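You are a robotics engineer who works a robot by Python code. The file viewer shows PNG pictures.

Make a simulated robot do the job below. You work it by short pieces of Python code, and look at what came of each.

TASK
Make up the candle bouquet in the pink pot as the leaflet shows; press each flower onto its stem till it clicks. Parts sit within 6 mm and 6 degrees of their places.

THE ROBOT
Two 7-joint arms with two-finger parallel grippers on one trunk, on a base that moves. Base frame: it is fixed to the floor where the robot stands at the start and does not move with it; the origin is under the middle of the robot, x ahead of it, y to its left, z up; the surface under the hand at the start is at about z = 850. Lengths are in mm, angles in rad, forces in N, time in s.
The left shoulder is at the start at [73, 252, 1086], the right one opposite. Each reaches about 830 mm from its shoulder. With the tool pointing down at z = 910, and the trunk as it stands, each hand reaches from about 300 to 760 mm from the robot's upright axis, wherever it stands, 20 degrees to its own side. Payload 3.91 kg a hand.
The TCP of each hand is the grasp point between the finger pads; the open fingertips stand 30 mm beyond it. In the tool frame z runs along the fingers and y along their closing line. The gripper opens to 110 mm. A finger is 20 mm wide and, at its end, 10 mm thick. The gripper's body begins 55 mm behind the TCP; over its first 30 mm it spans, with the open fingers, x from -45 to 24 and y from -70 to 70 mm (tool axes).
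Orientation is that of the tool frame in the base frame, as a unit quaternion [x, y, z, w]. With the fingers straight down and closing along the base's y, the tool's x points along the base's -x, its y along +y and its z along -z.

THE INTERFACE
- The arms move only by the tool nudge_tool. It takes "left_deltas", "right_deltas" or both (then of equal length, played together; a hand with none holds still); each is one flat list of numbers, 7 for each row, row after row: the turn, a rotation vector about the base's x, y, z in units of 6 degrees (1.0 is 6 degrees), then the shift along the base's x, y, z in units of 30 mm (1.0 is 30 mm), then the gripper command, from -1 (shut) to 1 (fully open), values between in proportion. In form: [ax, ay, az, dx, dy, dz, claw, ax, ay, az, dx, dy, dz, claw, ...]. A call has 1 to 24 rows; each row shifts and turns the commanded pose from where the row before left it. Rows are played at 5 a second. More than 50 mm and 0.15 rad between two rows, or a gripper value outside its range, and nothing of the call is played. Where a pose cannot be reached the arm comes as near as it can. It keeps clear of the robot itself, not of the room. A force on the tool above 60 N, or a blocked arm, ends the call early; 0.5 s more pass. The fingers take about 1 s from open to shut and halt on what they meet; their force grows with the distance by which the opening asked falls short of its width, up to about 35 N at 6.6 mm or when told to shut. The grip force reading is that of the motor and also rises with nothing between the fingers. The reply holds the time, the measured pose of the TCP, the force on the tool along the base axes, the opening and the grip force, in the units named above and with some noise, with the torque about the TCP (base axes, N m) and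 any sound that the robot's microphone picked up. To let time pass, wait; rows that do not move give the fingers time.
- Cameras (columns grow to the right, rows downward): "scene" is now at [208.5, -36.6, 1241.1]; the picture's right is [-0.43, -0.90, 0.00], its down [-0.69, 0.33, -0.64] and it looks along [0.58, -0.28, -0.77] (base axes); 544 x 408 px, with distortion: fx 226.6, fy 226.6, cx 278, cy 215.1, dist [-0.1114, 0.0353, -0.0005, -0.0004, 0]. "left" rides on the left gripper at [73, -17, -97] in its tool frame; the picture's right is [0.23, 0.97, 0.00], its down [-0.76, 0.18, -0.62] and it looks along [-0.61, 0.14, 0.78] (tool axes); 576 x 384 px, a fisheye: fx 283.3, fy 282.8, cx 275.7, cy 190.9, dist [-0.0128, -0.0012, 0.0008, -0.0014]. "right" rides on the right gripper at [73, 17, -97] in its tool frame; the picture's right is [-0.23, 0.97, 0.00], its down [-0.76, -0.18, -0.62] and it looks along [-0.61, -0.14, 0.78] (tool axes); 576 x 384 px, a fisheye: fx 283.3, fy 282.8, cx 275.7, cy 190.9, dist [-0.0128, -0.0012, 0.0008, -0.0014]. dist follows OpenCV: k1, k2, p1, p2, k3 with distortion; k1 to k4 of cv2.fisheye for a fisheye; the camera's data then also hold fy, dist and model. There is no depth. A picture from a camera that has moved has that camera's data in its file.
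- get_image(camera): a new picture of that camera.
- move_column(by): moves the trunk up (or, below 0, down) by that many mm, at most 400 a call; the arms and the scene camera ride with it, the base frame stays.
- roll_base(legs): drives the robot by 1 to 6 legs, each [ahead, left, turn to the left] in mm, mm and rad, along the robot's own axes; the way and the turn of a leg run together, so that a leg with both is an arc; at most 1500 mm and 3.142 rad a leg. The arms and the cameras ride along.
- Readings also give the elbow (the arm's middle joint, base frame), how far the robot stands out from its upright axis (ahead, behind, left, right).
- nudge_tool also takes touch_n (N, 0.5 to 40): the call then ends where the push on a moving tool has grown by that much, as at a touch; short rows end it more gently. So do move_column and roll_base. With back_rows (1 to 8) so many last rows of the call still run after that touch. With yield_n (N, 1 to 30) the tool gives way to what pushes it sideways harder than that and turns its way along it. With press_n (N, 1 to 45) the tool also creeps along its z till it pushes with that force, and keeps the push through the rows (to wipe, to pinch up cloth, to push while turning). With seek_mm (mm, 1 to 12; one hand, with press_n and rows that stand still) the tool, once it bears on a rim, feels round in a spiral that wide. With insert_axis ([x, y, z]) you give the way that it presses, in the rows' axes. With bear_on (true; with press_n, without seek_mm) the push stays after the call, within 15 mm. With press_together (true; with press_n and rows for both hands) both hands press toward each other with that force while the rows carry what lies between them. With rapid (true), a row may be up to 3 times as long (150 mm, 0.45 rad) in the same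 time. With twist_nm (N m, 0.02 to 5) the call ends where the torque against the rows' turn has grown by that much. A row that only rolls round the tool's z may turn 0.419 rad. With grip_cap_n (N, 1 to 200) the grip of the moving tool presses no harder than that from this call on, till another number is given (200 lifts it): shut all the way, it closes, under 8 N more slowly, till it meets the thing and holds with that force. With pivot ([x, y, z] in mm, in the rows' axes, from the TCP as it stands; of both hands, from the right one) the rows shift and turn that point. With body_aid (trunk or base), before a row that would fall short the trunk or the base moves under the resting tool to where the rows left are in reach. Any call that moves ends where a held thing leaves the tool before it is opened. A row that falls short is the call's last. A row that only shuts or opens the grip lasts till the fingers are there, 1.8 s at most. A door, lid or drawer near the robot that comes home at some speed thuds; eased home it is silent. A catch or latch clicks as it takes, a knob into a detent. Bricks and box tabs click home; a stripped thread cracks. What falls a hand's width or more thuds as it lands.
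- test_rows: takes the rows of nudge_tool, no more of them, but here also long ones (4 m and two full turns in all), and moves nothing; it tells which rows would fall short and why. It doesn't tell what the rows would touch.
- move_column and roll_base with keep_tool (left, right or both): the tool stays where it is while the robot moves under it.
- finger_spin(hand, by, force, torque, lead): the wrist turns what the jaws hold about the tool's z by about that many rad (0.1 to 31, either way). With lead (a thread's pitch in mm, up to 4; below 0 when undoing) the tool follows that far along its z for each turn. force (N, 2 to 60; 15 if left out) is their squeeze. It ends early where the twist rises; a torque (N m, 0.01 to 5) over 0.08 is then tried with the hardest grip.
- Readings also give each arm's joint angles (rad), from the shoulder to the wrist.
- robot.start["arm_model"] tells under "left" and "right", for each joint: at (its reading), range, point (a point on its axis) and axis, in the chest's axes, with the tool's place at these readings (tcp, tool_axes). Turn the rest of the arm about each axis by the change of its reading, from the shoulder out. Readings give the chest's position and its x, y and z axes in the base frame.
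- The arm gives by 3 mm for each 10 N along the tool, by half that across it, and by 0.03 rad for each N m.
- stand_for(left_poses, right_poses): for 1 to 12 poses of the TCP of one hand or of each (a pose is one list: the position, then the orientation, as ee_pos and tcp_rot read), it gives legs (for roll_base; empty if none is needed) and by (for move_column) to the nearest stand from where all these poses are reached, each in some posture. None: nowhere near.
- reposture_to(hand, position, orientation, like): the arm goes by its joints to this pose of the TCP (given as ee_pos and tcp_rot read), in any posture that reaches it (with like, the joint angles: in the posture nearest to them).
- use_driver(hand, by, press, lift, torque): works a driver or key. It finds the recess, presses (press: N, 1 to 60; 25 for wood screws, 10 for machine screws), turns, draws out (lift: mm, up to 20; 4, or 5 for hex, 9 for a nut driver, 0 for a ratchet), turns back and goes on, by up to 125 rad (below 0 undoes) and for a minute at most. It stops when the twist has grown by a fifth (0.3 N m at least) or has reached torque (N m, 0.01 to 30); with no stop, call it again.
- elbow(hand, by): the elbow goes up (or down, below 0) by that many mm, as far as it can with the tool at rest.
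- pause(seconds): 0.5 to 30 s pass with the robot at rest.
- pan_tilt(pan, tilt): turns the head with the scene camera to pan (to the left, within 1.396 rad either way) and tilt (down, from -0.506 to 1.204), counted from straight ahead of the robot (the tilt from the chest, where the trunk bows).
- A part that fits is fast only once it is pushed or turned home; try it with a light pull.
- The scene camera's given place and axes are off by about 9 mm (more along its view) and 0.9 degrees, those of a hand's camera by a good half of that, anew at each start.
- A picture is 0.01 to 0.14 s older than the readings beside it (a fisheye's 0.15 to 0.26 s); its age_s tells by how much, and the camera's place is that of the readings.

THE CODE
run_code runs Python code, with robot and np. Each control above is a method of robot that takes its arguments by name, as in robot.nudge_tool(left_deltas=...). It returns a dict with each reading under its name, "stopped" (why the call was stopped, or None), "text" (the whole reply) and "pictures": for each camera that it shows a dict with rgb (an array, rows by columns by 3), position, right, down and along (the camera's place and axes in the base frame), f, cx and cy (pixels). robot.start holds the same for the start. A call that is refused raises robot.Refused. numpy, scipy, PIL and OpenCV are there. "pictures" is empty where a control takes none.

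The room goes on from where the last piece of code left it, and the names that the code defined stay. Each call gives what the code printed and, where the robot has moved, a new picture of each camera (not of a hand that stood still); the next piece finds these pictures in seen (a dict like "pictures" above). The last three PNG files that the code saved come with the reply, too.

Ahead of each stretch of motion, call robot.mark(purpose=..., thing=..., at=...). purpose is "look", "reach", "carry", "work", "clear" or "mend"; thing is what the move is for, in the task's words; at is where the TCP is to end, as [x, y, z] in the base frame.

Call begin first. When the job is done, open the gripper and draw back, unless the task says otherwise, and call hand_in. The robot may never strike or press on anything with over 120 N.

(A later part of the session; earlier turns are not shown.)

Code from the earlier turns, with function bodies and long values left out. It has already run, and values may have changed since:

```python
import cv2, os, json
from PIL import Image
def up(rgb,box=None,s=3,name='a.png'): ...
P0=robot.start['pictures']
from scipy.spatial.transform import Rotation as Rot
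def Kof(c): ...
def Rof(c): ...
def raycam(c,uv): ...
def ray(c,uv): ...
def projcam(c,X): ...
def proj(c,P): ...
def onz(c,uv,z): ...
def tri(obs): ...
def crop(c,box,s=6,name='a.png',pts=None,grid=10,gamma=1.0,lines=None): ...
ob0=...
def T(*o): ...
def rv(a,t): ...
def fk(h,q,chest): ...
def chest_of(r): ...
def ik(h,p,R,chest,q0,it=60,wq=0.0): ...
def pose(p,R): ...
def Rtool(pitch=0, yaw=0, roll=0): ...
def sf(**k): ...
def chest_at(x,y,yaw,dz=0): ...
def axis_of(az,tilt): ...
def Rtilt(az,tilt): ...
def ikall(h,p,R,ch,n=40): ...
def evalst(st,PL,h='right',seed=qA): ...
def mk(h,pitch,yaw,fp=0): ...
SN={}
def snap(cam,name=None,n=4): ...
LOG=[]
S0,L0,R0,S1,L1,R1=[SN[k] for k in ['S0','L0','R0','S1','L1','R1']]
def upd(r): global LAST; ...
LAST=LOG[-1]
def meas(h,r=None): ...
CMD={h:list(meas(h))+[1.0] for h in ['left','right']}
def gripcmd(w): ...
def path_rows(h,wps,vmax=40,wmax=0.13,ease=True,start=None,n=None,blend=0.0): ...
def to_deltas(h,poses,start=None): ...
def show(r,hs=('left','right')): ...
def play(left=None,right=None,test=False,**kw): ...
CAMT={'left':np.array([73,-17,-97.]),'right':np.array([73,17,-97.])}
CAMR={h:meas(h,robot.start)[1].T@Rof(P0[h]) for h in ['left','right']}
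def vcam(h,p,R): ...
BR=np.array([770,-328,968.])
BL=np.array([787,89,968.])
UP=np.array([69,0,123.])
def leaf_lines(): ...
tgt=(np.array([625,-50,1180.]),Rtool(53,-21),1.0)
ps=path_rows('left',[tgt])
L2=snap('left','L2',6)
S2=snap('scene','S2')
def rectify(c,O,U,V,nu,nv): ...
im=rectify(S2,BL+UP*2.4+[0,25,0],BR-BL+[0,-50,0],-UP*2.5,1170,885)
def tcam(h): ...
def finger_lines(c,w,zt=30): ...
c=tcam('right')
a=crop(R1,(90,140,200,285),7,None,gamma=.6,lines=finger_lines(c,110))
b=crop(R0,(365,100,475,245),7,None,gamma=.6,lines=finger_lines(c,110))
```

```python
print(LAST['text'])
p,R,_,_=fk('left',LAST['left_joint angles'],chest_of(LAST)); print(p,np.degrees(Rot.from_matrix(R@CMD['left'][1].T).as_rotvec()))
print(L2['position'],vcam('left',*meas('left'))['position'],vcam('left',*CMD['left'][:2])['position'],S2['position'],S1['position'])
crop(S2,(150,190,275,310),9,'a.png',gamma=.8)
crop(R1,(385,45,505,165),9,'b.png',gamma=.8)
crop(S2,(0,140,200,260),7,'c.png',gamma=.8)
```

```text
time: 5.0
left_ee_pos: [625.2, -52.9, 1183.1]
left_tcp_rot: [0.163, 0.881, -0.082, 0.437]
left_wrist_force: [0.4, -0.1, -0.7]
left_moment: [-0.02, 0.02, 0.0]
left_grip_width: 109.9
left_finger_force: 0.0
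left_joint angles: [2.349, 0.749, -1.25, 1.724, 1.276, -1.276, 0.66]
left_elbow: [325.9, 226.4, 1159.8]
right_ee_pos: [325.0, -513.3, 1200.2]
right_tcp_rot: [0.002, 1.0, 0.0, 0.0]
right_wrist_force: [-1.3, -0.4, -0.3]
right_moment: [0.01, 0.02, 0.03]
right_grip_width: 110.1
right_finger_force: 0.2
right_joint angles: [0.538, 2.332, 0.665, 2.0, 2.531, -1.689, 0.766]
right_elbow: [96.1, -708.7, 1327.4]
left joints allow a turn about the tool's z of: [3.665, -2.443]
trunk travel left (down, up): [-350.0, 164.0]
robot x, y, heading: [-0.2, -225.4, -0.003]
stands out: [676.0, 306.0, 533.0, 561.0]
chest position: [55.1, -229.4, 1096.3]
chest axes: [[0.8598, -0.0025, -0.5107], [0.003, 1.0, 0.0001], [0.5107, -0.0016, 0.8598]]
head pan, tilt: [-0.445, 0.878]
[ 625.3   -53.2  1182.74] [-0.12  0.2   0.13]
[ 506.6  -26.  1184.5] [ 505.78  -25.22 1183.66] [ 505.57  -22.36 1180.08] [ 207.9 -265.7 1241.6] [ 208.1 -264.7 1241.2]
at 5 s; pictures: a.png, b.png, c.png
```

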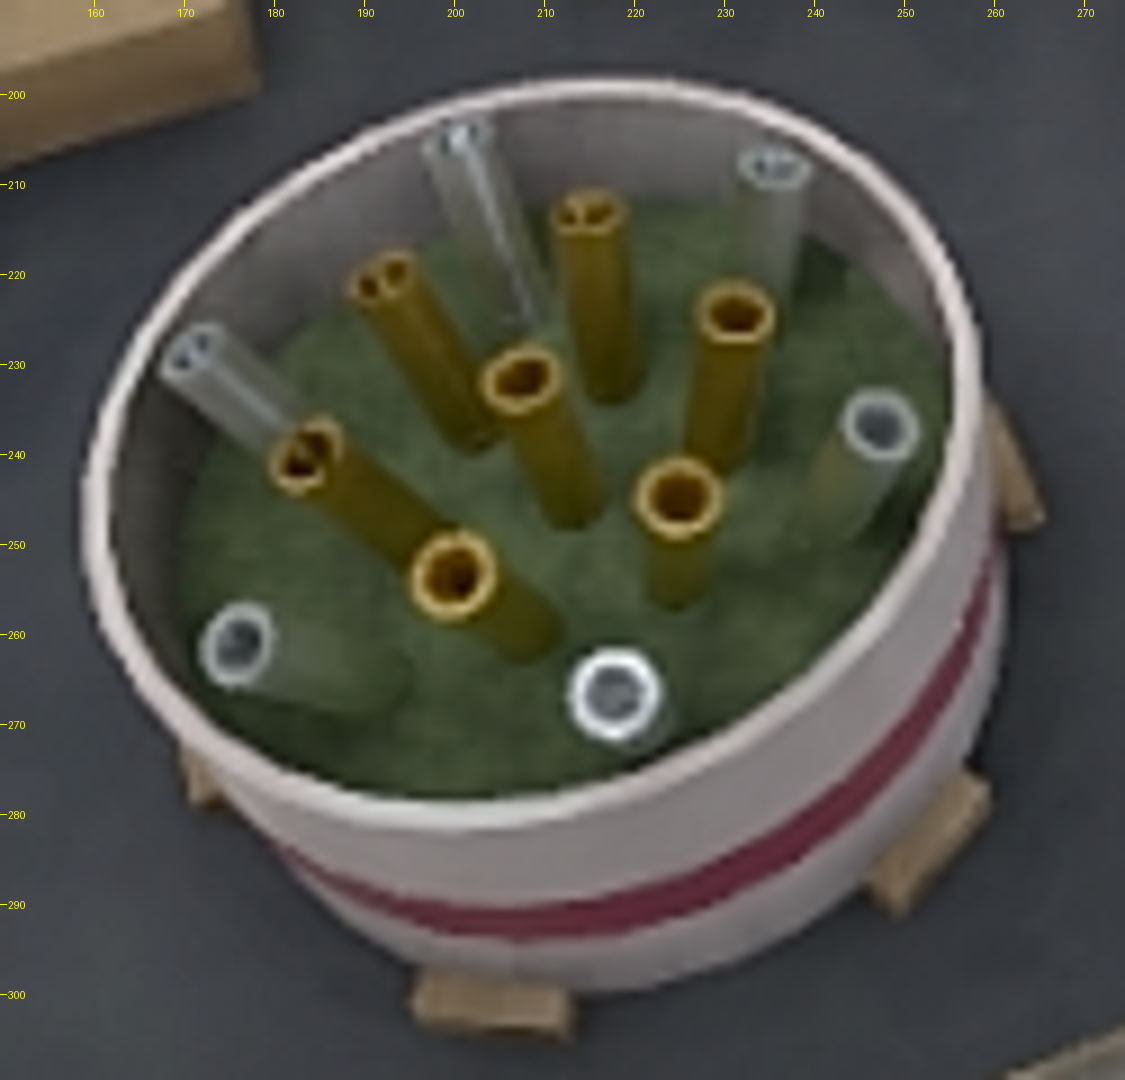

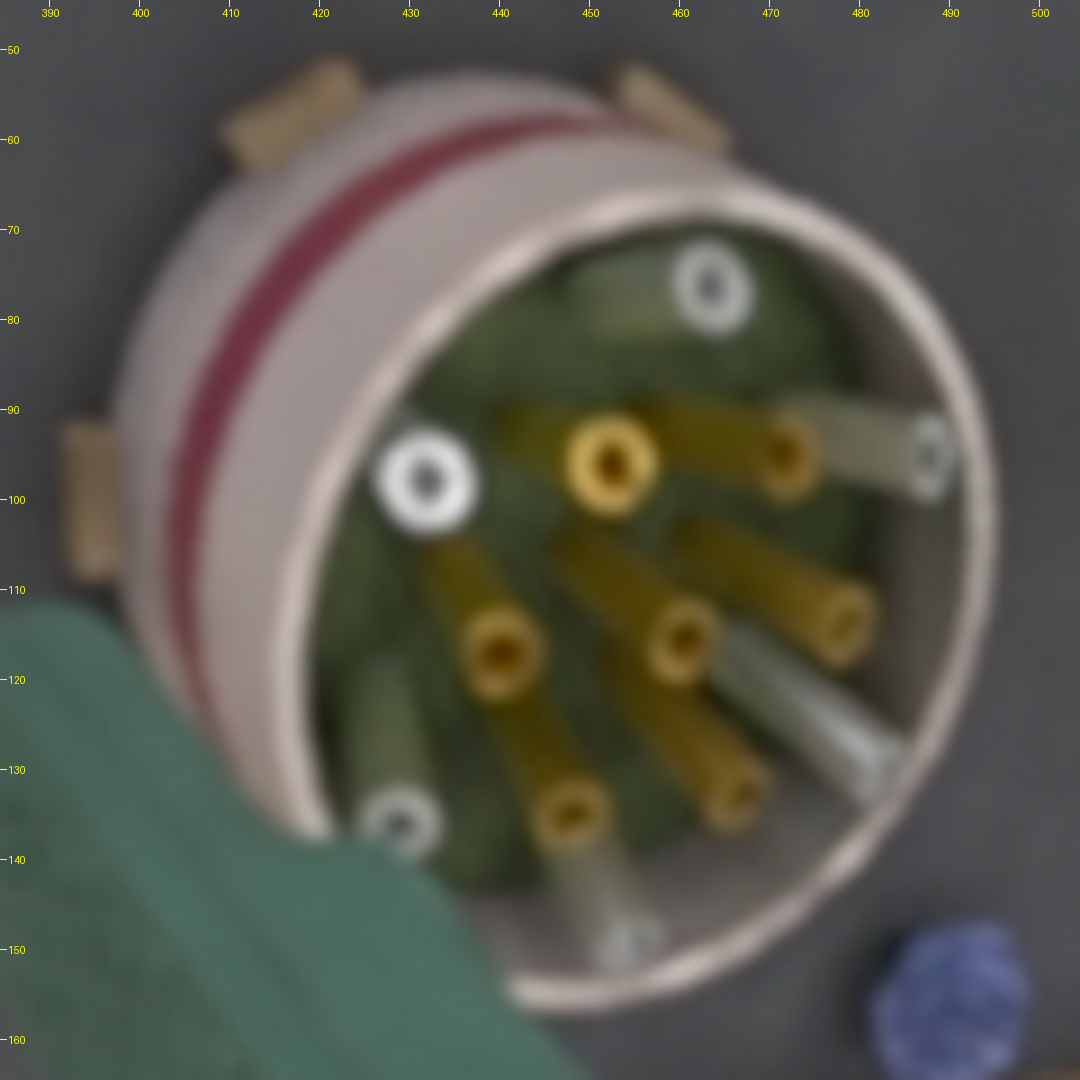

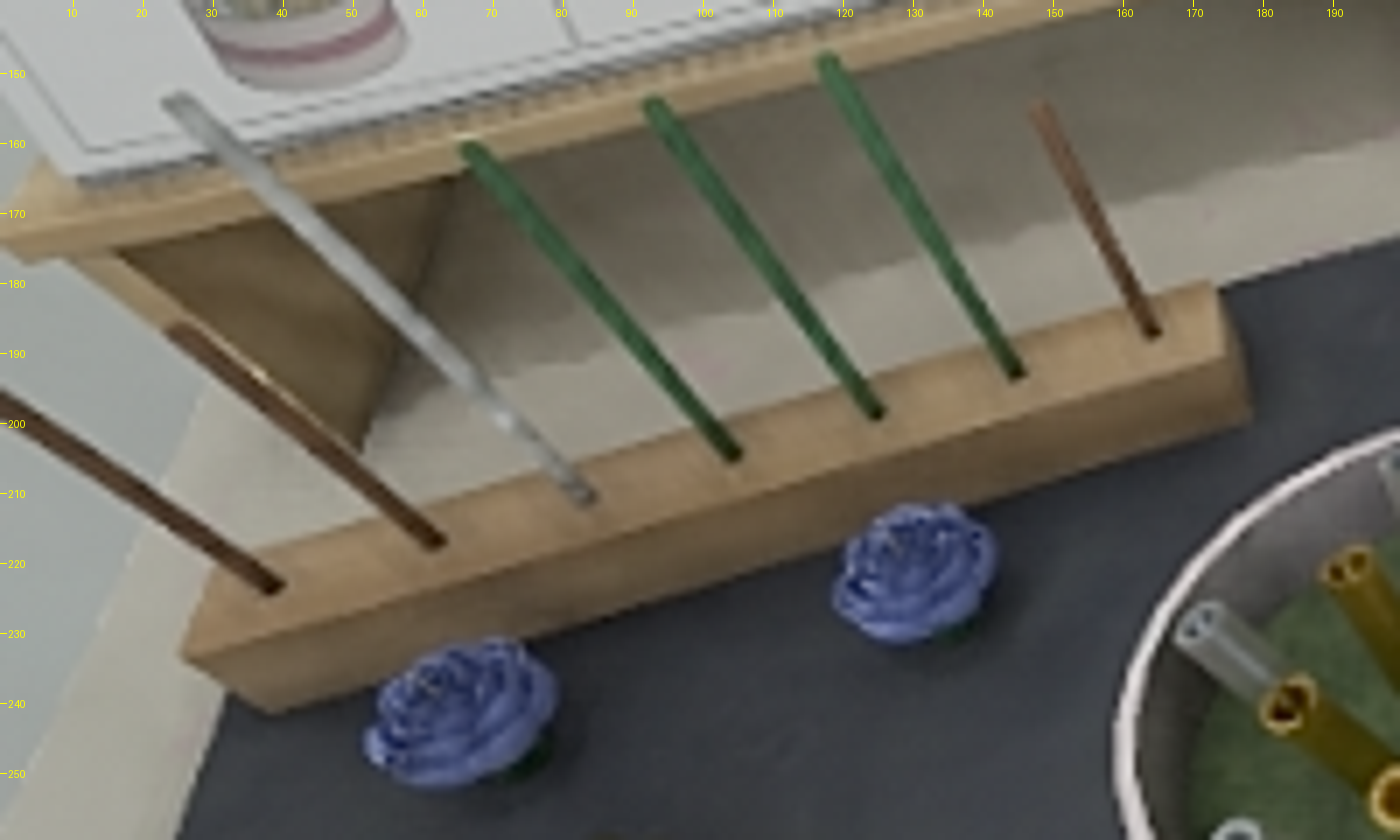

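```python
crop(L1,(255,165,425,290),8,'a.png',gamma=.7)
crop(L1,(15,125,240,250),6,'b.png',gamma=.7)
crop(R1,(245,135,570,250),5,'c.png',gamma=.8)
```

```text
at 5 s; pictures: a.png, b.png, c.png
```

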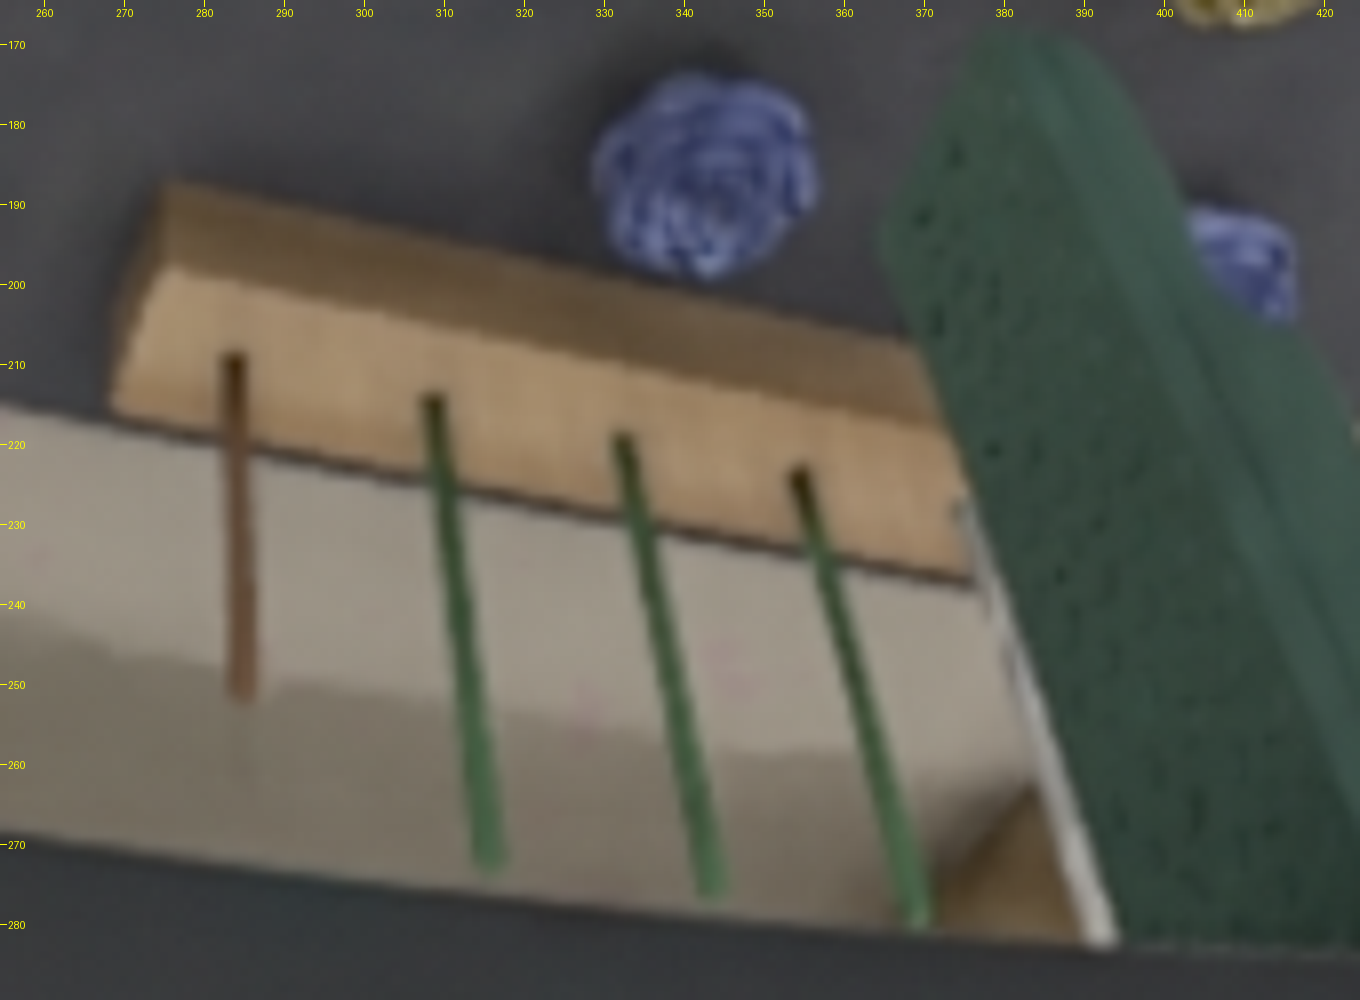

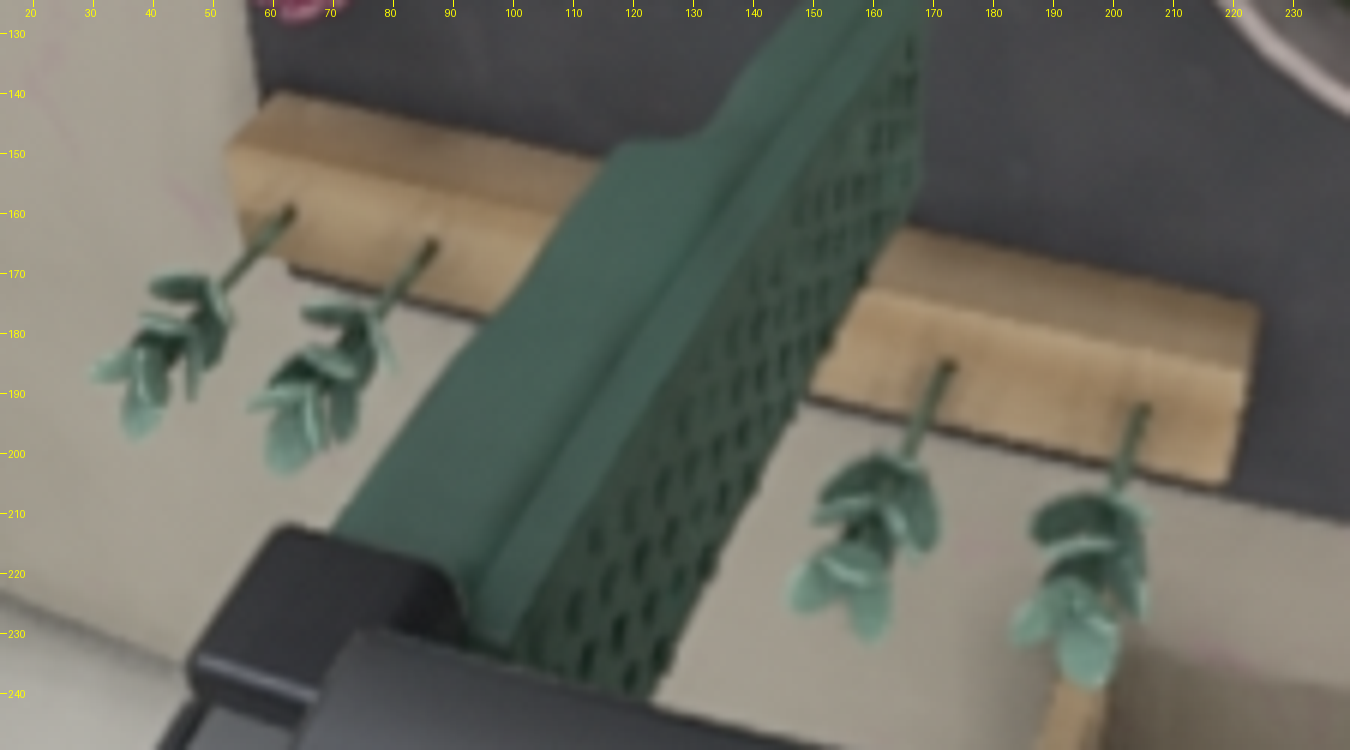

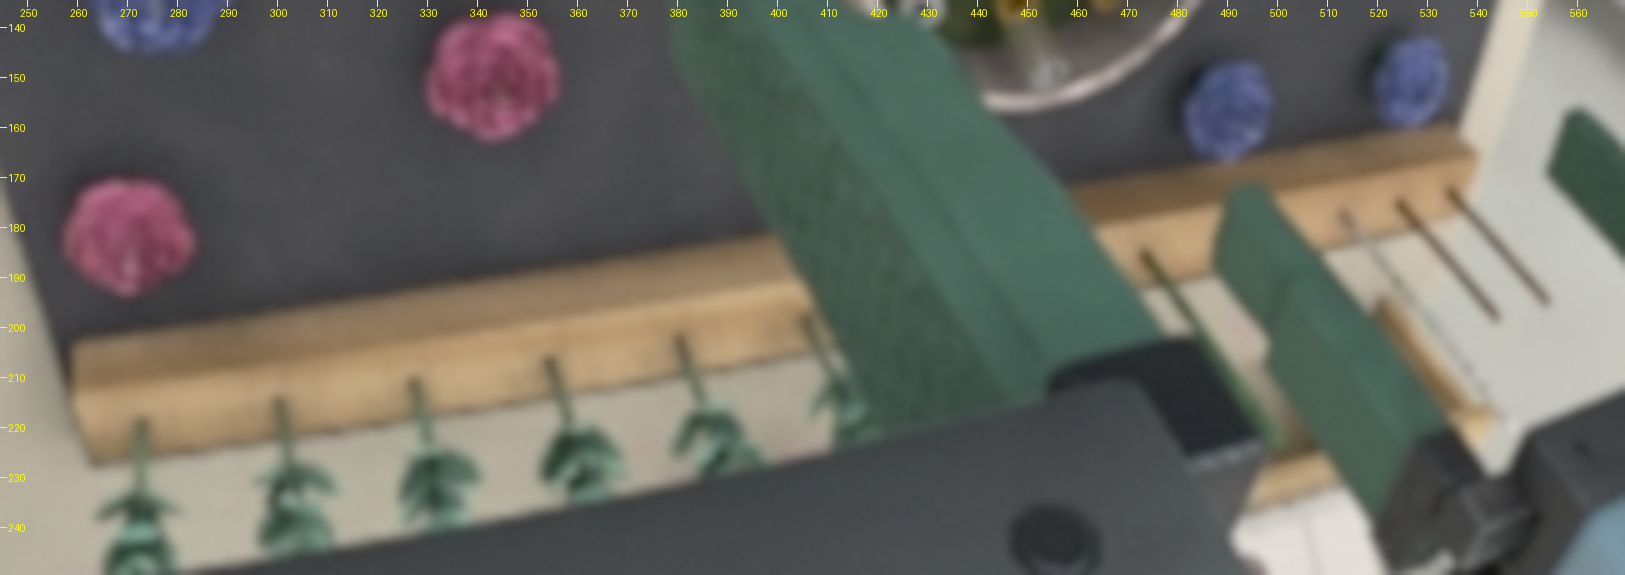

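```python
crop(S2,(195,100,370,215),8,'a.png',gamma=.8)
crop(L2,(130,0,490,135),4.2,'b.png',gamma=.8)
crop(S2,(0,0,220,175),6,'c.png',gamma=1)
```

```text
at 5 s; pictures: a.png, b.png, c.png
```

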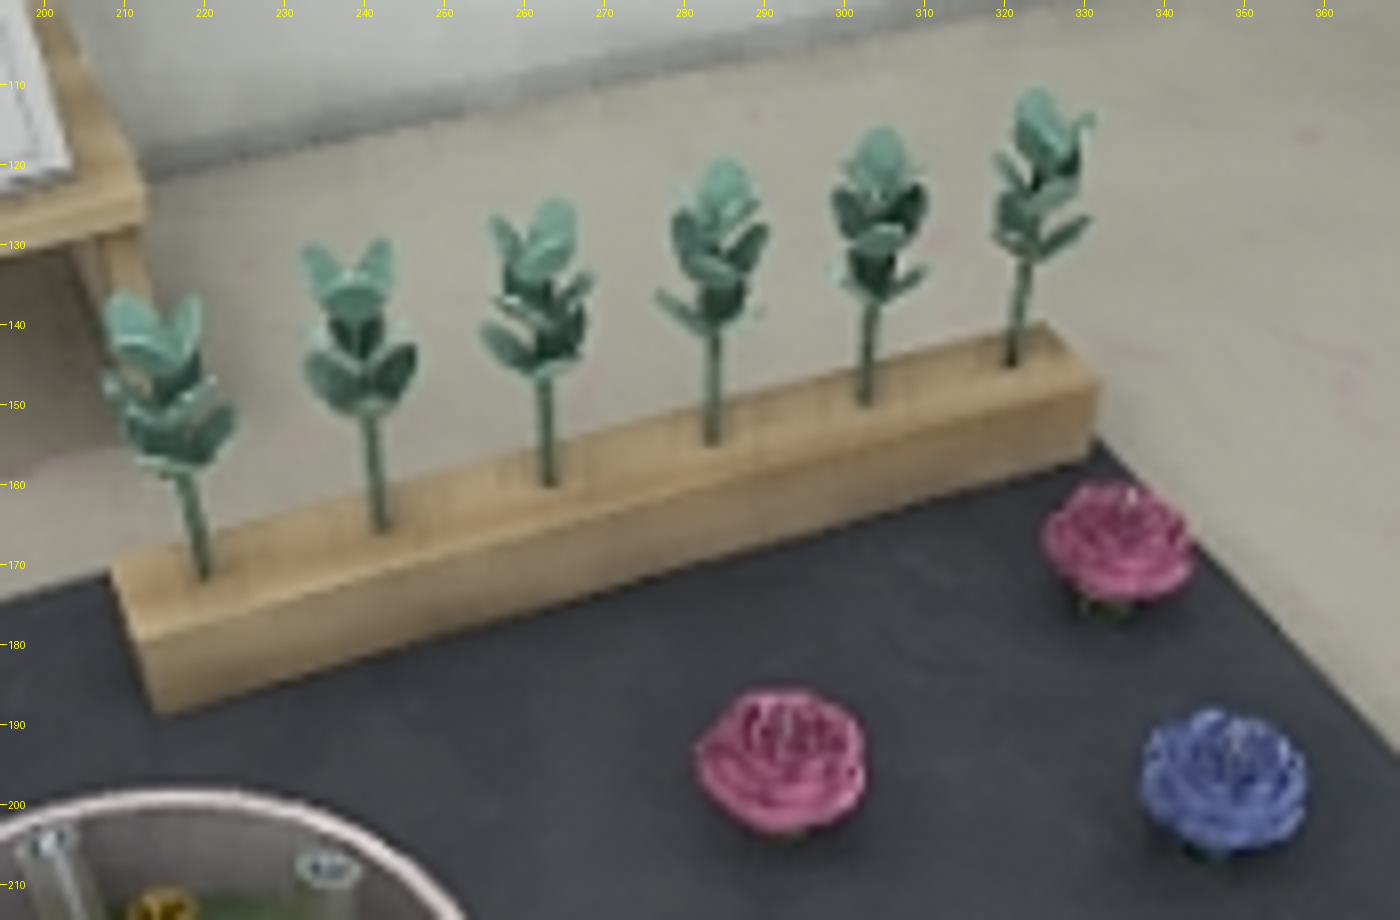

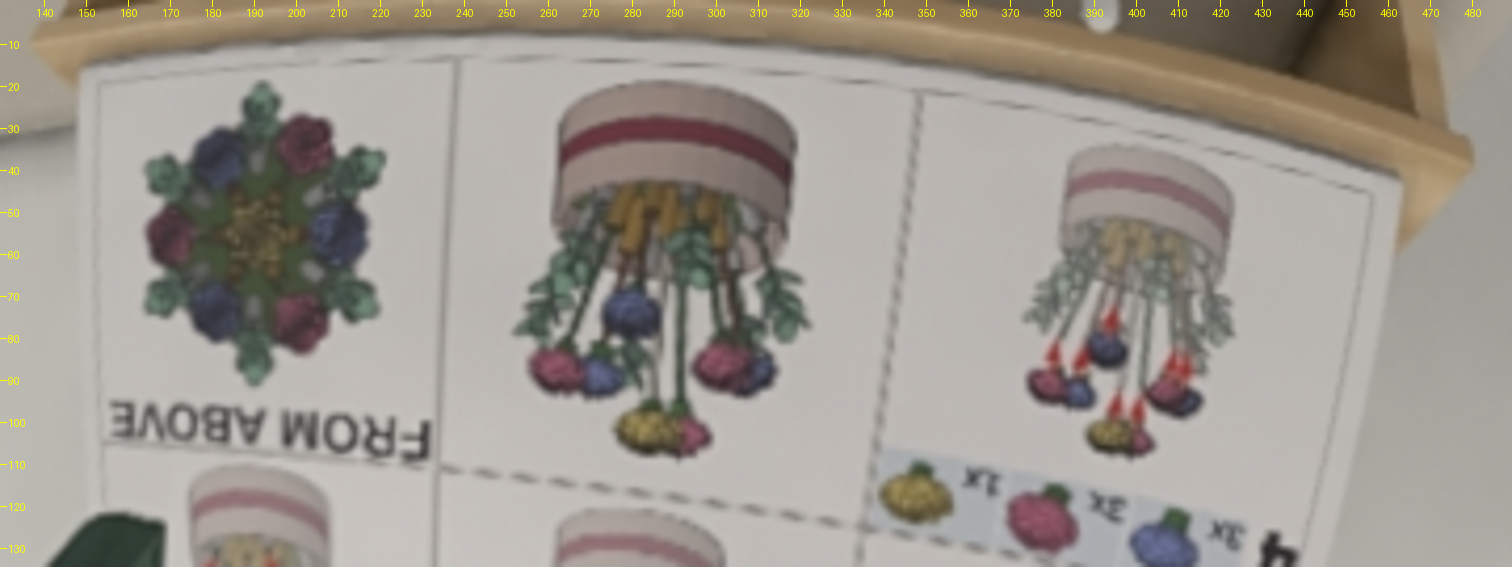

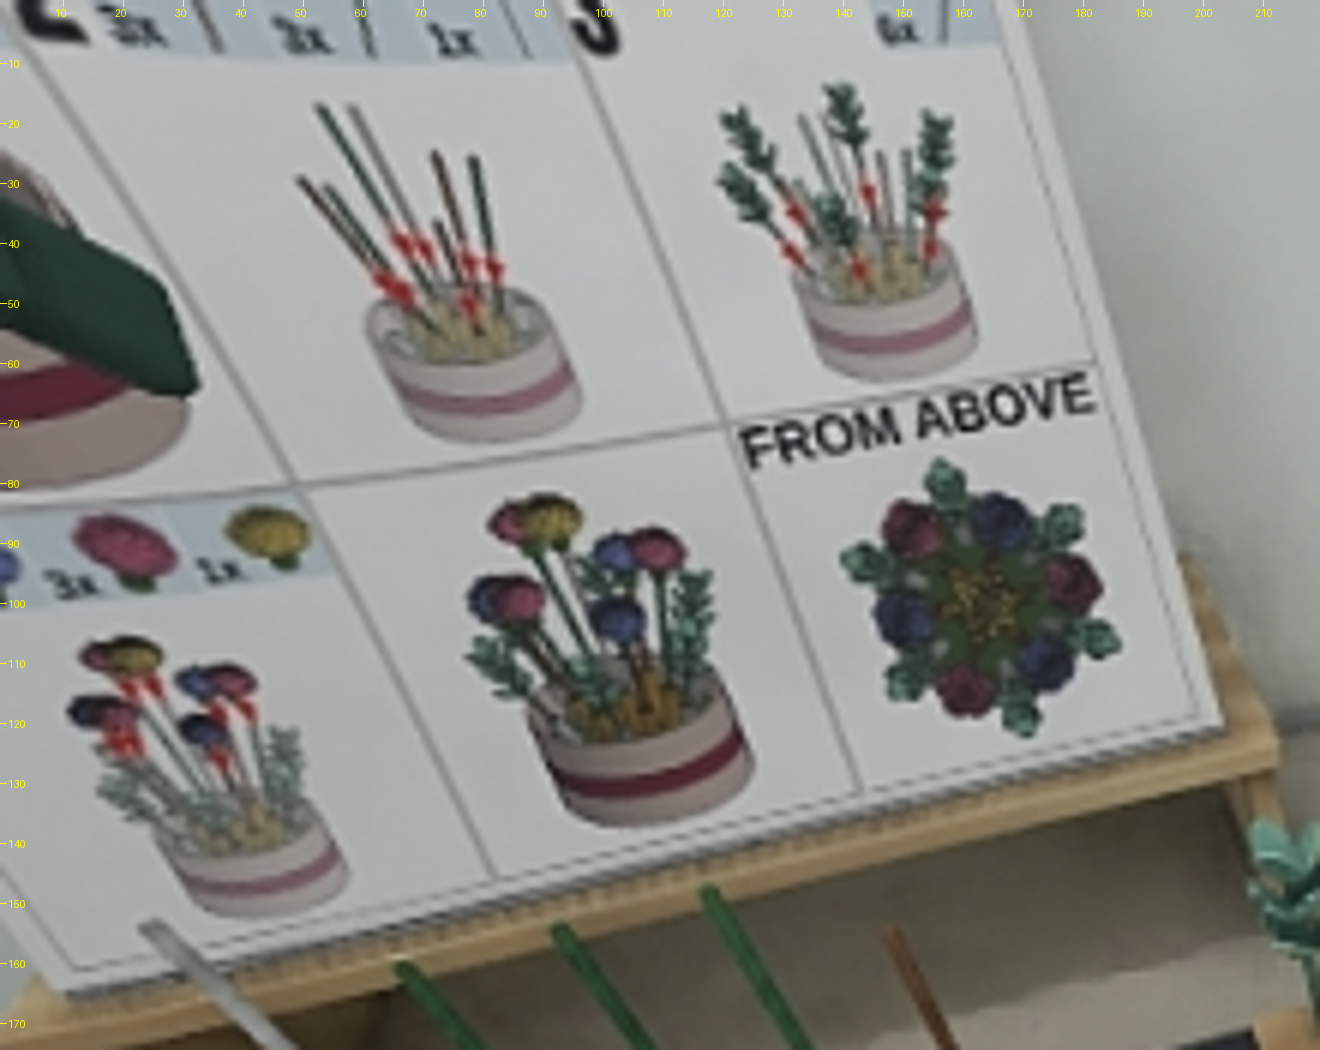

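```python
def tile(items,name,s=10,r=14,gamma=.5,cols=6):
    ims=[]
    for it in items:
        c,(u,v)=it[:2]; u0,v0=int(round(u)),int(round(v))
        ims.append(np.array(crop(c,(u0-r,v0-r,u0+r,v0+r),s,None,pts=[(u,v)]+(list(it[2]) if len(it)>2 else []),gamma=gamma,grid=5 if s>=8 else 10)))
    while len(ims)%cols: ims.append(np.zeros_like(ims[0]))
    Image.fromarray(np.vstack([np.hstack(ims[i:i+cols]) for i in range(0,len(ims),cols)])).save(name)
tile([(L0,(90.5,265.5)),(L0,(179,288)),(L0,(396,310)),(L0,(452.5,308.5)),(R0,(100.5,290)),(R0,(156.5,289.5)),(R0,(370,264.5)),(R0,(456,243.5)),(S0,(45.5,41.3)),(S0,(89.3,38.5)),(S0,(176.5,29)),(S0,(207.8,25))],'a.png',s=12,r=15,cols=4)
a=crop(S1,(85,130,135,180),12,None,gamma=.6,grid=5); b=crop(S1,(210,100,260,150),12,None,gamma=.6,grid=5)
Image.fromarray(np.hstack([np.array(a),np.array(b)])).save('b.png')
```

```text
at 5 s; pictures: a.png, b.png
```

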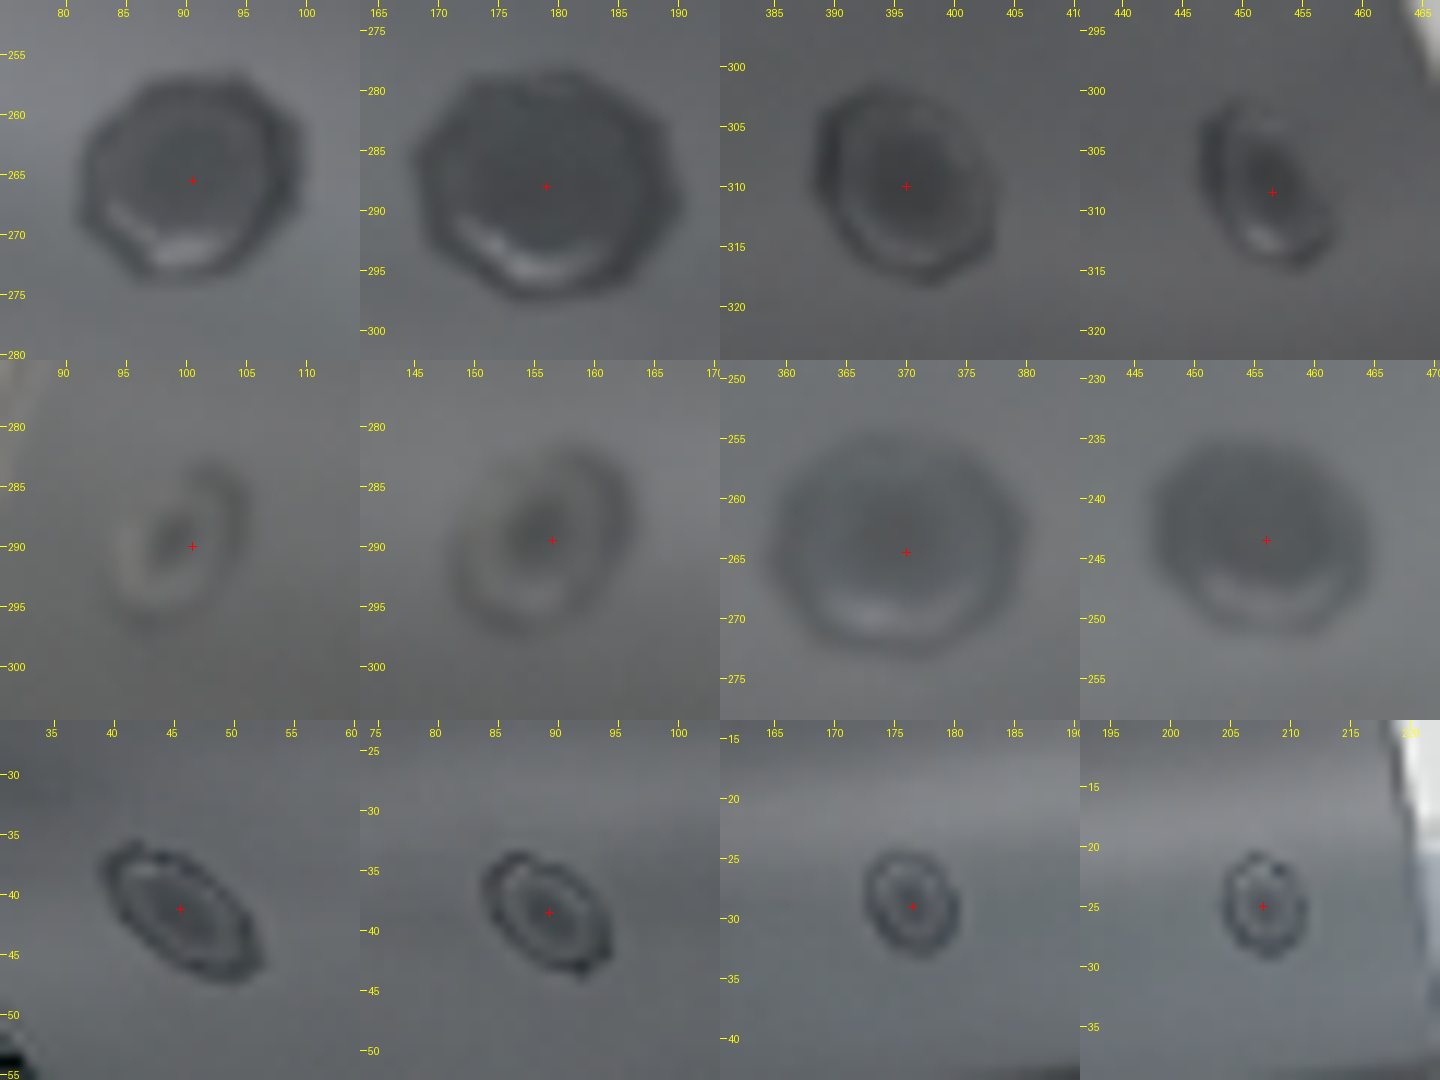

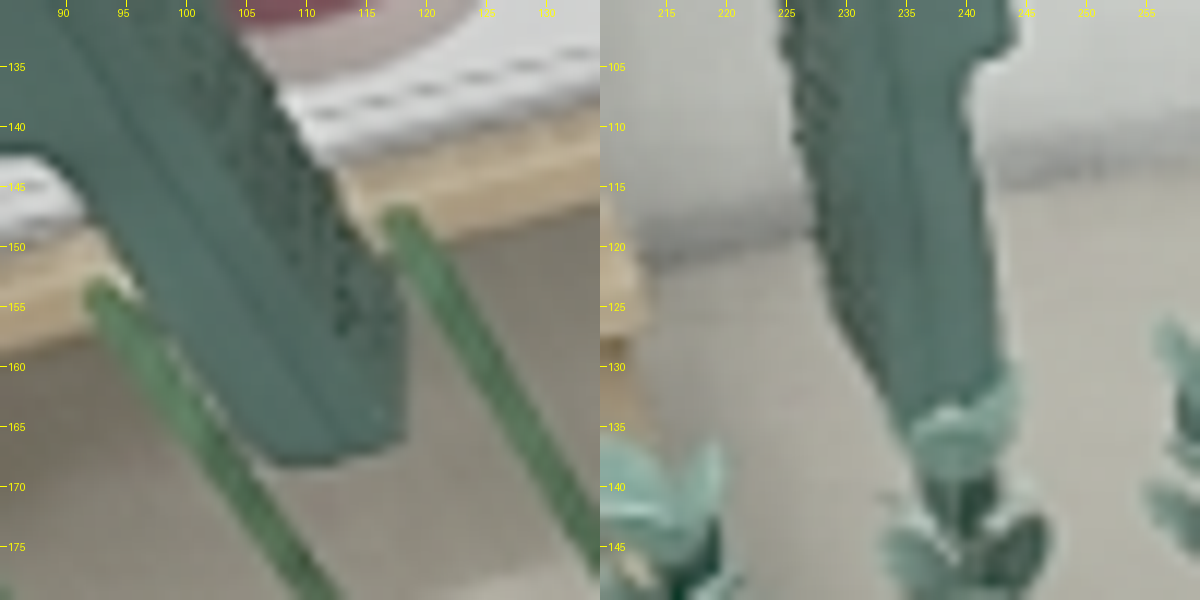

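```python
from scipy.sparse import lil_matrix
def rvm(v): return Rot.from_rotvec(v).as_matrix()
def meanR(Rs): return Rot.from_matrix(np.array(Rs)).mean().as_matrix()
def toolpose(h,r,c=None):
    p1,R1=meas(h,r); p2,R2,_,_=fk(h,r[h+'_joint angles'],chest_of(r))
    u,s,vt=np.linalg.svd(R2); R2=u@vt
    ps=[p1]; Rs=[R1]
    if np.linalg.norm(p2-p1)<4: ps.append(p2)
    if c is not None:
        R3=Rof(c)@CAMR[h].T; Rs+=[R3]; 
        ps.append(c['position']-meanR(Rs)@CAMT[h])
    return np.mean(ps,0),meanR(Rs)
VIEW={}  # name -> dict(cam, p, R) : tool pose for the hand cameras, camera pose for the scene
def addview(name,r):
    c=SN[name]; h=c['cam']
    if h=='scene': VIEW[name]=dict(cam=h,p=c['position'].copy(),R=Rof(c))
    else:
        p,R=toolpose(h,r,c); VIEW[name]=dict(cam=h,p=p,R=R)
for n in ['S0','L0','R0']: addview(n,robot.start)
for n in ['S1','L1','R1']: addview(n,LOG[0])
for n in ['S2','L2']: addview(n,LOG[1])
OBS=[]  # (view, point, uv, sigma)
def ob(view,sig=0.4,**k):
    for n,uv in k.items():
        OBS[:]=[o for o in OBS if not(o[0]==view and o[1]==n)]
        OBS.append((view,n,np.array(uv,float),sig))
for k,v in ob0.items():
    for vw,uv in zip(['S0','R0','L0'],v): ob(vw,**{k:uv})
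ob('S2',o=(207.5,231.7),a=(199.8,253.3),b=(183.5,240),c=(192,220.3),d=(215,213),e=(231.2,224.3),f=(225,244.7),A=(176,261),B=(171.3,228.5),C=(200.3,204.7),D=(235.5,208),E=(247.2,236.7),F=(217.8,266.5))
ob('L1',o=(276.5,92.5),a=(303.4,68.7),b=(310.8,101.5),c=(284.8,123.4),d=(251.7,115.2),e=(241.2,83.4),f=(267.3,58.6),A=(334.7,79.5),B=(315,129.8),C=(261.4,141.6),D=(220.4,106.2),E=(232.7,51.7),F=(294.1,36))
ob('R1',o=(460.5,115.7),a=(472,95.2),b=(478.3,113.7),c=(466.5,132.5),d=(448.2,135),e=(440.2,117),f=(452.3,96.2),A=(488,95.2),C=(454.3,149.3),D=(429,136.2),E=(432,98),F=(463.6,76.4))
ob('S0',.5,s1=(149,188.5),s2=(168,183.1),s3=(187,177.7),s4=(205.5,172.6),s5=(223.7,168),s6=(241.2,163.4),s7=(258,158.6),t1=(130.7,156.8),t2=(152,151),t3=(165.2,119.6),t4=(192,127.3),t5=(213.6,122.5),t7=(255.3,126.2))
ob('L0',.5,s1=(300.5,217.5),s2=(275.5,212),s3=(249.7,206.3),s4=(223.3,200.5),s5=(197.3,194.8),s6=(171.6,189),t1=(304.2,257.7),t2=(275.6,252.7),t4=(212,258),t5=(180,251.3),t6=(149.2,243.8))
ob('S2',.5,s1=(38.3,222.7),s2=(61.3,216.5),s3=(83,210.4),s4=(104,204.3),s5=(124.4,198.3),s6=(144.5,192.6),s7=(164,186.8),t2=(25.3,186.7),t3=(24.7,153.8),t4=(66.5,160.7),t5=(92.7,154.3),t6=(117.5,148),t7=(148,154.7))
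ob('L1',.5,s7=(283.6,209.3),s6=(308.7,214.3),s5=(332.3,219.2),s4=(354.4,223.5),t7=(284.6,250.7),t6=(315.7,272),t5=(343.2,275.2),t4=(369.2,279))
ob('R1',.6,s6=(473.8,185.5),s3=(513.3,177.3),s2=(524.7,175.3),s1=(534.8,173.3),t1=(553.8,194.7),t2=(543.7,197.8))
ob('R0',.5,s7=(359.2,208.3),s6=(379.8,204.8),s5=(399.7,201.5))
ob('L2',.7,t3=(391.5,3.2))
G=lambda *a:{'g%d'%(i+1):u for i,u in enumerate(a) if u}
ob('S0',.5,**G((304.7,147.3),(322.5,142.7),(339.5,138.5),(355.5,135),(370.5,131),(384.5,128)))
ob('S2',.5,**G((220,171.5),(242,165.5),(263,159.8),(283.4,154.7),(302.7,149.7),(320.8,144.8)))
ob('L0',.5,**G((82,168),(59.5,162.5),(39,157.2),(21,152.6),(5.2,148.3)))
ob('L1',.5,**G((204.5,192.3),(172.5,185.5),None,None,(86.5,165.3),(62.8,159.7)))
ob('R0',.5,**G((295,218.7),(268.2,222.2),(242,225.3),(217,228.6),(193.7,231.5),(171.8,234.2)))
ob('R1',.5,**G((405.5,198),(380.5,202),(354.3,206.3),(327.5,210.6),(300.3,214.7),(272.7,218.8)))
ob('S2',.5,kBR=(198.7,118.3),k2b=(142.8,131.3),k1b=(82,145.7),kBL=(12.5,161),k1m=(48.8,80.2),k2m=(120.3,70.3),kmR=(182,59.8))
ob('S0',.5,kBR=(282.5,100),k1b=(183,120),kBL=(126.3,133),k1m=(165.5,61.3),kmR=(273,46.3))
ob('L2',.5,kBR=(152.8,19),k2b=(238.3,13),k1b=(348.7,21),kBL=(456.2,45.7),k1m=(335.3,125),k2m=(233.3,110.7),kmR=(153.8,104.7))
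# tool-frame marks: (view, view that gives the tool's pose, point, uv, sigma)
TP0=np.array([22,28,-65, 21,50,-65, 9.5,30,55.])   # inner screw, outer screw, pad half width, tip z, half opening
def toolpt(T,n):
    if n[0]=='i': return np.array([T[0],T[1]*(1 if n[1]=='+' else -1),T[2]])
    if n[0]=='o': return np.array([T[3],T[4]*(1 if n[1]=='+' else -1),T[5]])
    if n[0]=='f': return np.array([T[6]*(1 if n[2]=='+' else -1),(T[8] if len(n)==3 else float(n[3:])/2)*(1 if n[1]=='+' else -1),T[7]])
TOBS=[]
def tob(view,tv,sig,d):
    for n,uv in d.items(): TOBS.append((view,tv,n,np.array(uv,float),sig))
tob('L0','L0',.4,{'o-':(90.5,265.3),'i-':(179,288),'i+':(396,310),'o+':(452,307.8)})
tob('L0','L0',.7,{'f-+':(168.8,123.5),'f--':(167.3,155),'f++':(377,168),'f+-':(364.3,193.7)})
tob('R0','R0',.4,{'o-':(99.3,290),'i-':(155.7,289.4),'i+':(369.2,263.8),'o+':(455.6,243.2)})
tob('R0','R0',.7,{'f-+':(172.5,157),'f--':(185,183.7),'f++':(377.7,113.5),'f+-':(379.3,144.5)})
for s,l in [('S0','L0'),('S1','L1')]:
    tob(s,l,.5,{'o+':(45.7,41.7),'i+':(89.2,38.7),'i-':(176.5,28.8),'o-':(207.9,25)})
    tob(s,l,.8,{'f++':(118.2,166.3),'f+-':(118.4,154.3),'f--':(228.8,125.5),'f-+':(235,136)})
ob('S1',.5,kBR=(198.9,118.6),k2b=(143,131.2),kBL=(12.3,161),k2m=(120.7,70.2),kmR=(182.5,59.8),t3=(24.5,153.6),t4=(66.7,160.7),t5=(92.8,154.3),t6=(117.7,148),t7=(148.2,154.8))
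CAL={k:np.zeros(6) for k in ['scene','left','right']}; DV={}; PT={}; TP=TP0.copy()
def tool_of(name,dv=None):
    v=VIEW[name]; dv=DV.get(name,np.zeros(6)) if dv is None else dv
    return v['p']+dv[:3],rvm(np.radians(dv[3:]))@v['R']
def camfrom(h,p,R,cal=None):
    cal=CAL[h] if cal is None else cal
    if h!='scene': p=p+R@CAMT[h]; R=R@CAMR[h]
    p=p+R@cal[:3]; R=R@rvm(np.radians(cal[3:]))
    c={k:v for k,v in P0[h].items() if k!='rgb'}; c.update(position=p,right=R[:,0],down=R[:,1],along=R[:,2],cam=h); return c
def cam(name,cal=None,dv=None):
    c=camfrom(VIEW[name]['cam'],*tool_of(name,dv),cal); c['rgb']=SN[name]['rgb']; return c
def ba(verbose=True):
    global TP
    vs=list(VIEW); cnt={}
    for o in OBS: cnt[o[1]]=cnt.get(o[1],0)+1
    ps=[n for n in cnt if cnt[n]>=2]
    for n in ps:
        if n not in PT: PT[n]=tri([(cam(o[0]),o[2]) for o in OBS if o[1]==n])[0]
    cams=list(CAL); iv={n:18+9+6*i for i,n in enumerate(vs)}; ip={n:27+6*len(vs)+3*i for i,n in enumerate(ps)}
    x0=np.r_[np.concatenate([CAL[c] for c in cams]),TP,np.concatenate([DV.get(n,np.zeros(6)) for n in vs]),np.concatenate([PT[n] for n in ps])]
    byv={n:[o for o in OBS if o[0]==n and o[1] in ip] for n in vs}
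    def f(x,sp=None):
        out=[]; dep=[]
        cal={c:x[6*i:6*i+6] for i,c in enumerate(cams)}; T=x[18:27]
        cs={n:cam(n,cal[VIEW[n]['cam']],x[iv[n]:iv[n]+6]) for n in vs}
        ci=lambda n:list(range(6*cams.index(VIEW[n]['cam']),6*cams.index(VIEW[n]['cam'])+6))+list(range(iv[n],iv[n]+6))
        for n in vs:
            if not byv[n]: continue
            X=np.array([x[ip[o[1]]:ip[o[1]]+3] for o in byv[n]])
            out.append(((proj(cs[n],X)-np.array([o[2] for o in byv[n]]))/np.array([o[3] for o in byv[n]])[:,None]).ravel())
            if sp is not None:
                for o in byv[n]: sp+=[(ci(n)+list(range(ip[o[1]],ip[o[1]]+3)),o[:2],o[3])]*2
        for v,tv,n,uv,s in TOBS:
            p,R=tool_of(tv,x[iv[tv]:iv[tv]+6]); out.append((proj(cs[v],p+R@toolpt(T,n))[0]-uv)/s)
            if sp is not None: sp+=[(ci(v)+list(range(iv[tv],iv[tv]+6))+list(range(18,27)),(v,n),s)]*2
        sig=np.r_[[6,6,8,.7,.7,.7],[4,4,4,.4,.4,.4]*2,[5,10,10,5,10,10,.5,.5,.5],[.7,.7,.7,.09,.09,.09]*len(vs)]
        mu=np.r_[np.zeros(18),TP0,np.zeros(6*len(vs))]
        out.append((x[:len(sig)]-mu)/sig)
        if sp is not None: sp+=[([i],None,0) for i in range(len(sig))]
        return np.concatenate(out)
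    sp=[]; r0=f(x0,sp); J=lil_matrix((len(r0),len(x0)),dtype=int)
    for i,s in enumerate(sp): J[i,s[0]]=1
    from scipy.optimize._numdiff import approx_derivative, group_columns
    grp=group_columns(J); x=x0.copy()
    for it in range(6):
        r=f(x); Jm=approx_derivative(f,x,method='2-point',abs_step=1e-4,sparsity=(J,grp)).toarray()
        w=np.array([1/np.sqrt(max(1,abs(ri)/2)) if s[1] else 1 for ri,s in zip(r,sp)])
        H=(Jm*w[:,None]).T@(Jm*w[:,None]); dx=-np.linalg.solve(H,Jm.T@(r*w*w)); x+=dx
        if np.abs(dx).max()<.01: break
    sd=np.sqrt(np.diag(np.linalg.inv(H))); r=f(x)
    for i,c in enumerate(cams): CAL[c]=x[6*i:6*i+6].copy()
    TP=x[18:27].copy()
    for n in vs: DV[n]=x[iv[n]:iv[n]+6].copy()
    for n in ps: PT[n]=x[ip[n]:ip[n]+3].copy()
    global PSD; PSD={n:sd[ip[n]:ip[n]+3] for n in ps}
    if verbose:
        for i,c in enumerate(cams): print(c,CAL[c],'+-',sd[6*i:6*i+6])
        print('tool',TP); m=np.array([s[1] is not None for s in sp]); print('rms',np.sqrt(np.mean(r[m]**2)),'n',m.sum())
        print('outliers',[(s[1],round(ri*s[2],1)) for ri,s in zip(r,sp) if s[1] and abs(ri)>2.5])
ba()
for n in DV: print(n,DV[n])
for n in PT: print(n,PT[n],PSD[n])
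```

```text
scene [-10.66  -3.47   5.46  -0.47  -0.12   0.  ] +- [0.7  1.01 1.08 0.18 0.1  0.1 ]
left [ 0.14 -3.91  1.22  0.15  0.36 -0.34] +- [0.19 0.58 0.64 0.2  0.09 0.06]
right [-0.81 -0.1  -0.8  -0.61  0.61  0.33] +- [0.19 0.57 0.64 0.17 0.09 0.07]
tool [ 23.7   25.15 -64.4   23.7   45.8  -64.38   9.48  29.6   55.8 ]
rms 0.4175796921071835 n 452
outliers []
S0 [ 0.21  0.27  0.06 -0.01  0.02 -0.05]
L0 [-0.04  0.17  0.15  0.04 -0.07 -0.03]
R0 [ 0.3   1.12 -0.12  0.07 -0.02  0.04]
S1 [-0.02 -0.64 -0.19  0.01 -0.04  0.04]
L1 [ 0.09 -1.14  0.76 -0.06 -0.04 -0.01]
R1 [ 0.01 -0.23  0.1  -0.05  0.02  0.  ]
S2 [-0.07  0.48  0.13  0.01  0.03  0.01]
L2 [-0.47 -0.03 -0.89  0.05  0.05  0.02]
o [ 450.43 -245.34  948.71] [0.97 0.53 1.01]
a [ 417.85 -224.59  947.41] [0.95 0.52 1.  ]
b [ 451.87 -206.76  947.71] [0.98 0.53 1.  ]
c [ 484.65 -227.46  947.7 ] [1.01 0.54 1.02]
d [ 483.2  -265.93  947.72] [1.01 0.55 1.04]
e [ 448.93 -284.16  947.24] [0.98 0.55 1.03]
f [ 416.35 -263.34  946.96] [0.96 0.53 1.02]
A [ 420.63 -188.82  946.33] [0.96 0.53 0.99]
B [ 484.56 -191.62  946.42] [1.03 0.55 1.07]
C [ 514.65 -248.3   946.3 ] [1.06 0.56 1.06]
D [ 480.04 -302.04  946.61] [1.02 0.57 1.06]
E [ 416.53 -299.45  945.31] [0.96 0.55 1.04]
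F [ 386.59 -242.78  945.7 ] [0.95 0.52 1.02]
s1 [667.65  79.28 896.21] [2.28 1.38 2.06]
s2 [664.96  35.6  896.54] [2.2  1.17 2.  ]
s3 [662.69  -8.14 896.57] [2.11 1.01 1.94]
s4 [661.08 -52.03 895.97] [1.98 0.89 1.85]
s5 [659.47 -95.48 895.74] [1.88 0.8  1.79]
s6 [ 657.8  -139.24  895.63] [1.73 0.75 1.65]
s7 [ 656.64 -182.91  895.46] [2.45 0.83 2.32]
t1 [666.72  79.08 982.93] [2.68 1.36 2.12]
t2 [666.72  36.36 981.65] [1.99 1.07 1.54]
t3 [ 665.81   -7.37 1039.03] [1.56 0.77 1.24]
t4 [ 661.69  -51.74 1012.86] [1.61 0.77 1.25]
t5 [ 660.8   -95.57 1012.05] [1.57 0.7  1.24]
t7 [ 658.22 -183.26  982.19] [2.22 0.75 1.68]
t6 [ 659.01 -139.27 1012.22] [1.61 0.69 1.29]
g1 [ 652.41 -313.96  894.51] [1.68 0.79 1.62]
g2 [ 651.06 -368.58  893.8 ] [1.7  0.88 1.65]
g3 [ 648.54 -423.49  893.87] [1.76 1.02 1.69]
g4 [ 646.36 -478.46  893.79] [1.81 1.15 1.74]
g5 [ 643.92 -533.09  894.35] [1.83 1.31 1.8 ]
g6 [ 642.63 -588.96  893.75] [2.12 1.61 2.06]
kBR [ 774.5  -308.69  973.34] [2.09 1.16 1.59]
k2b [ 780.   -176.03  973.59] [2.06 0.88 1.61]
k1b [785.57 -41.96 973.92] [2.61 0.83 1.95]
kBL [790.63  90.71 973.49] [2.87 1.55 2.09]
k1m [ 850.09  -44.68 1087.4 ] [3.23 0.86 1.51]
k2m [ 844.97 -178.87 1087.12] [2.34 0.9  1.43]
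kmR [ 841.28 -312.26 1087.38] [2.28 1.17 1.48]
at 5 s; pictures: none, as the robot has not moved
```

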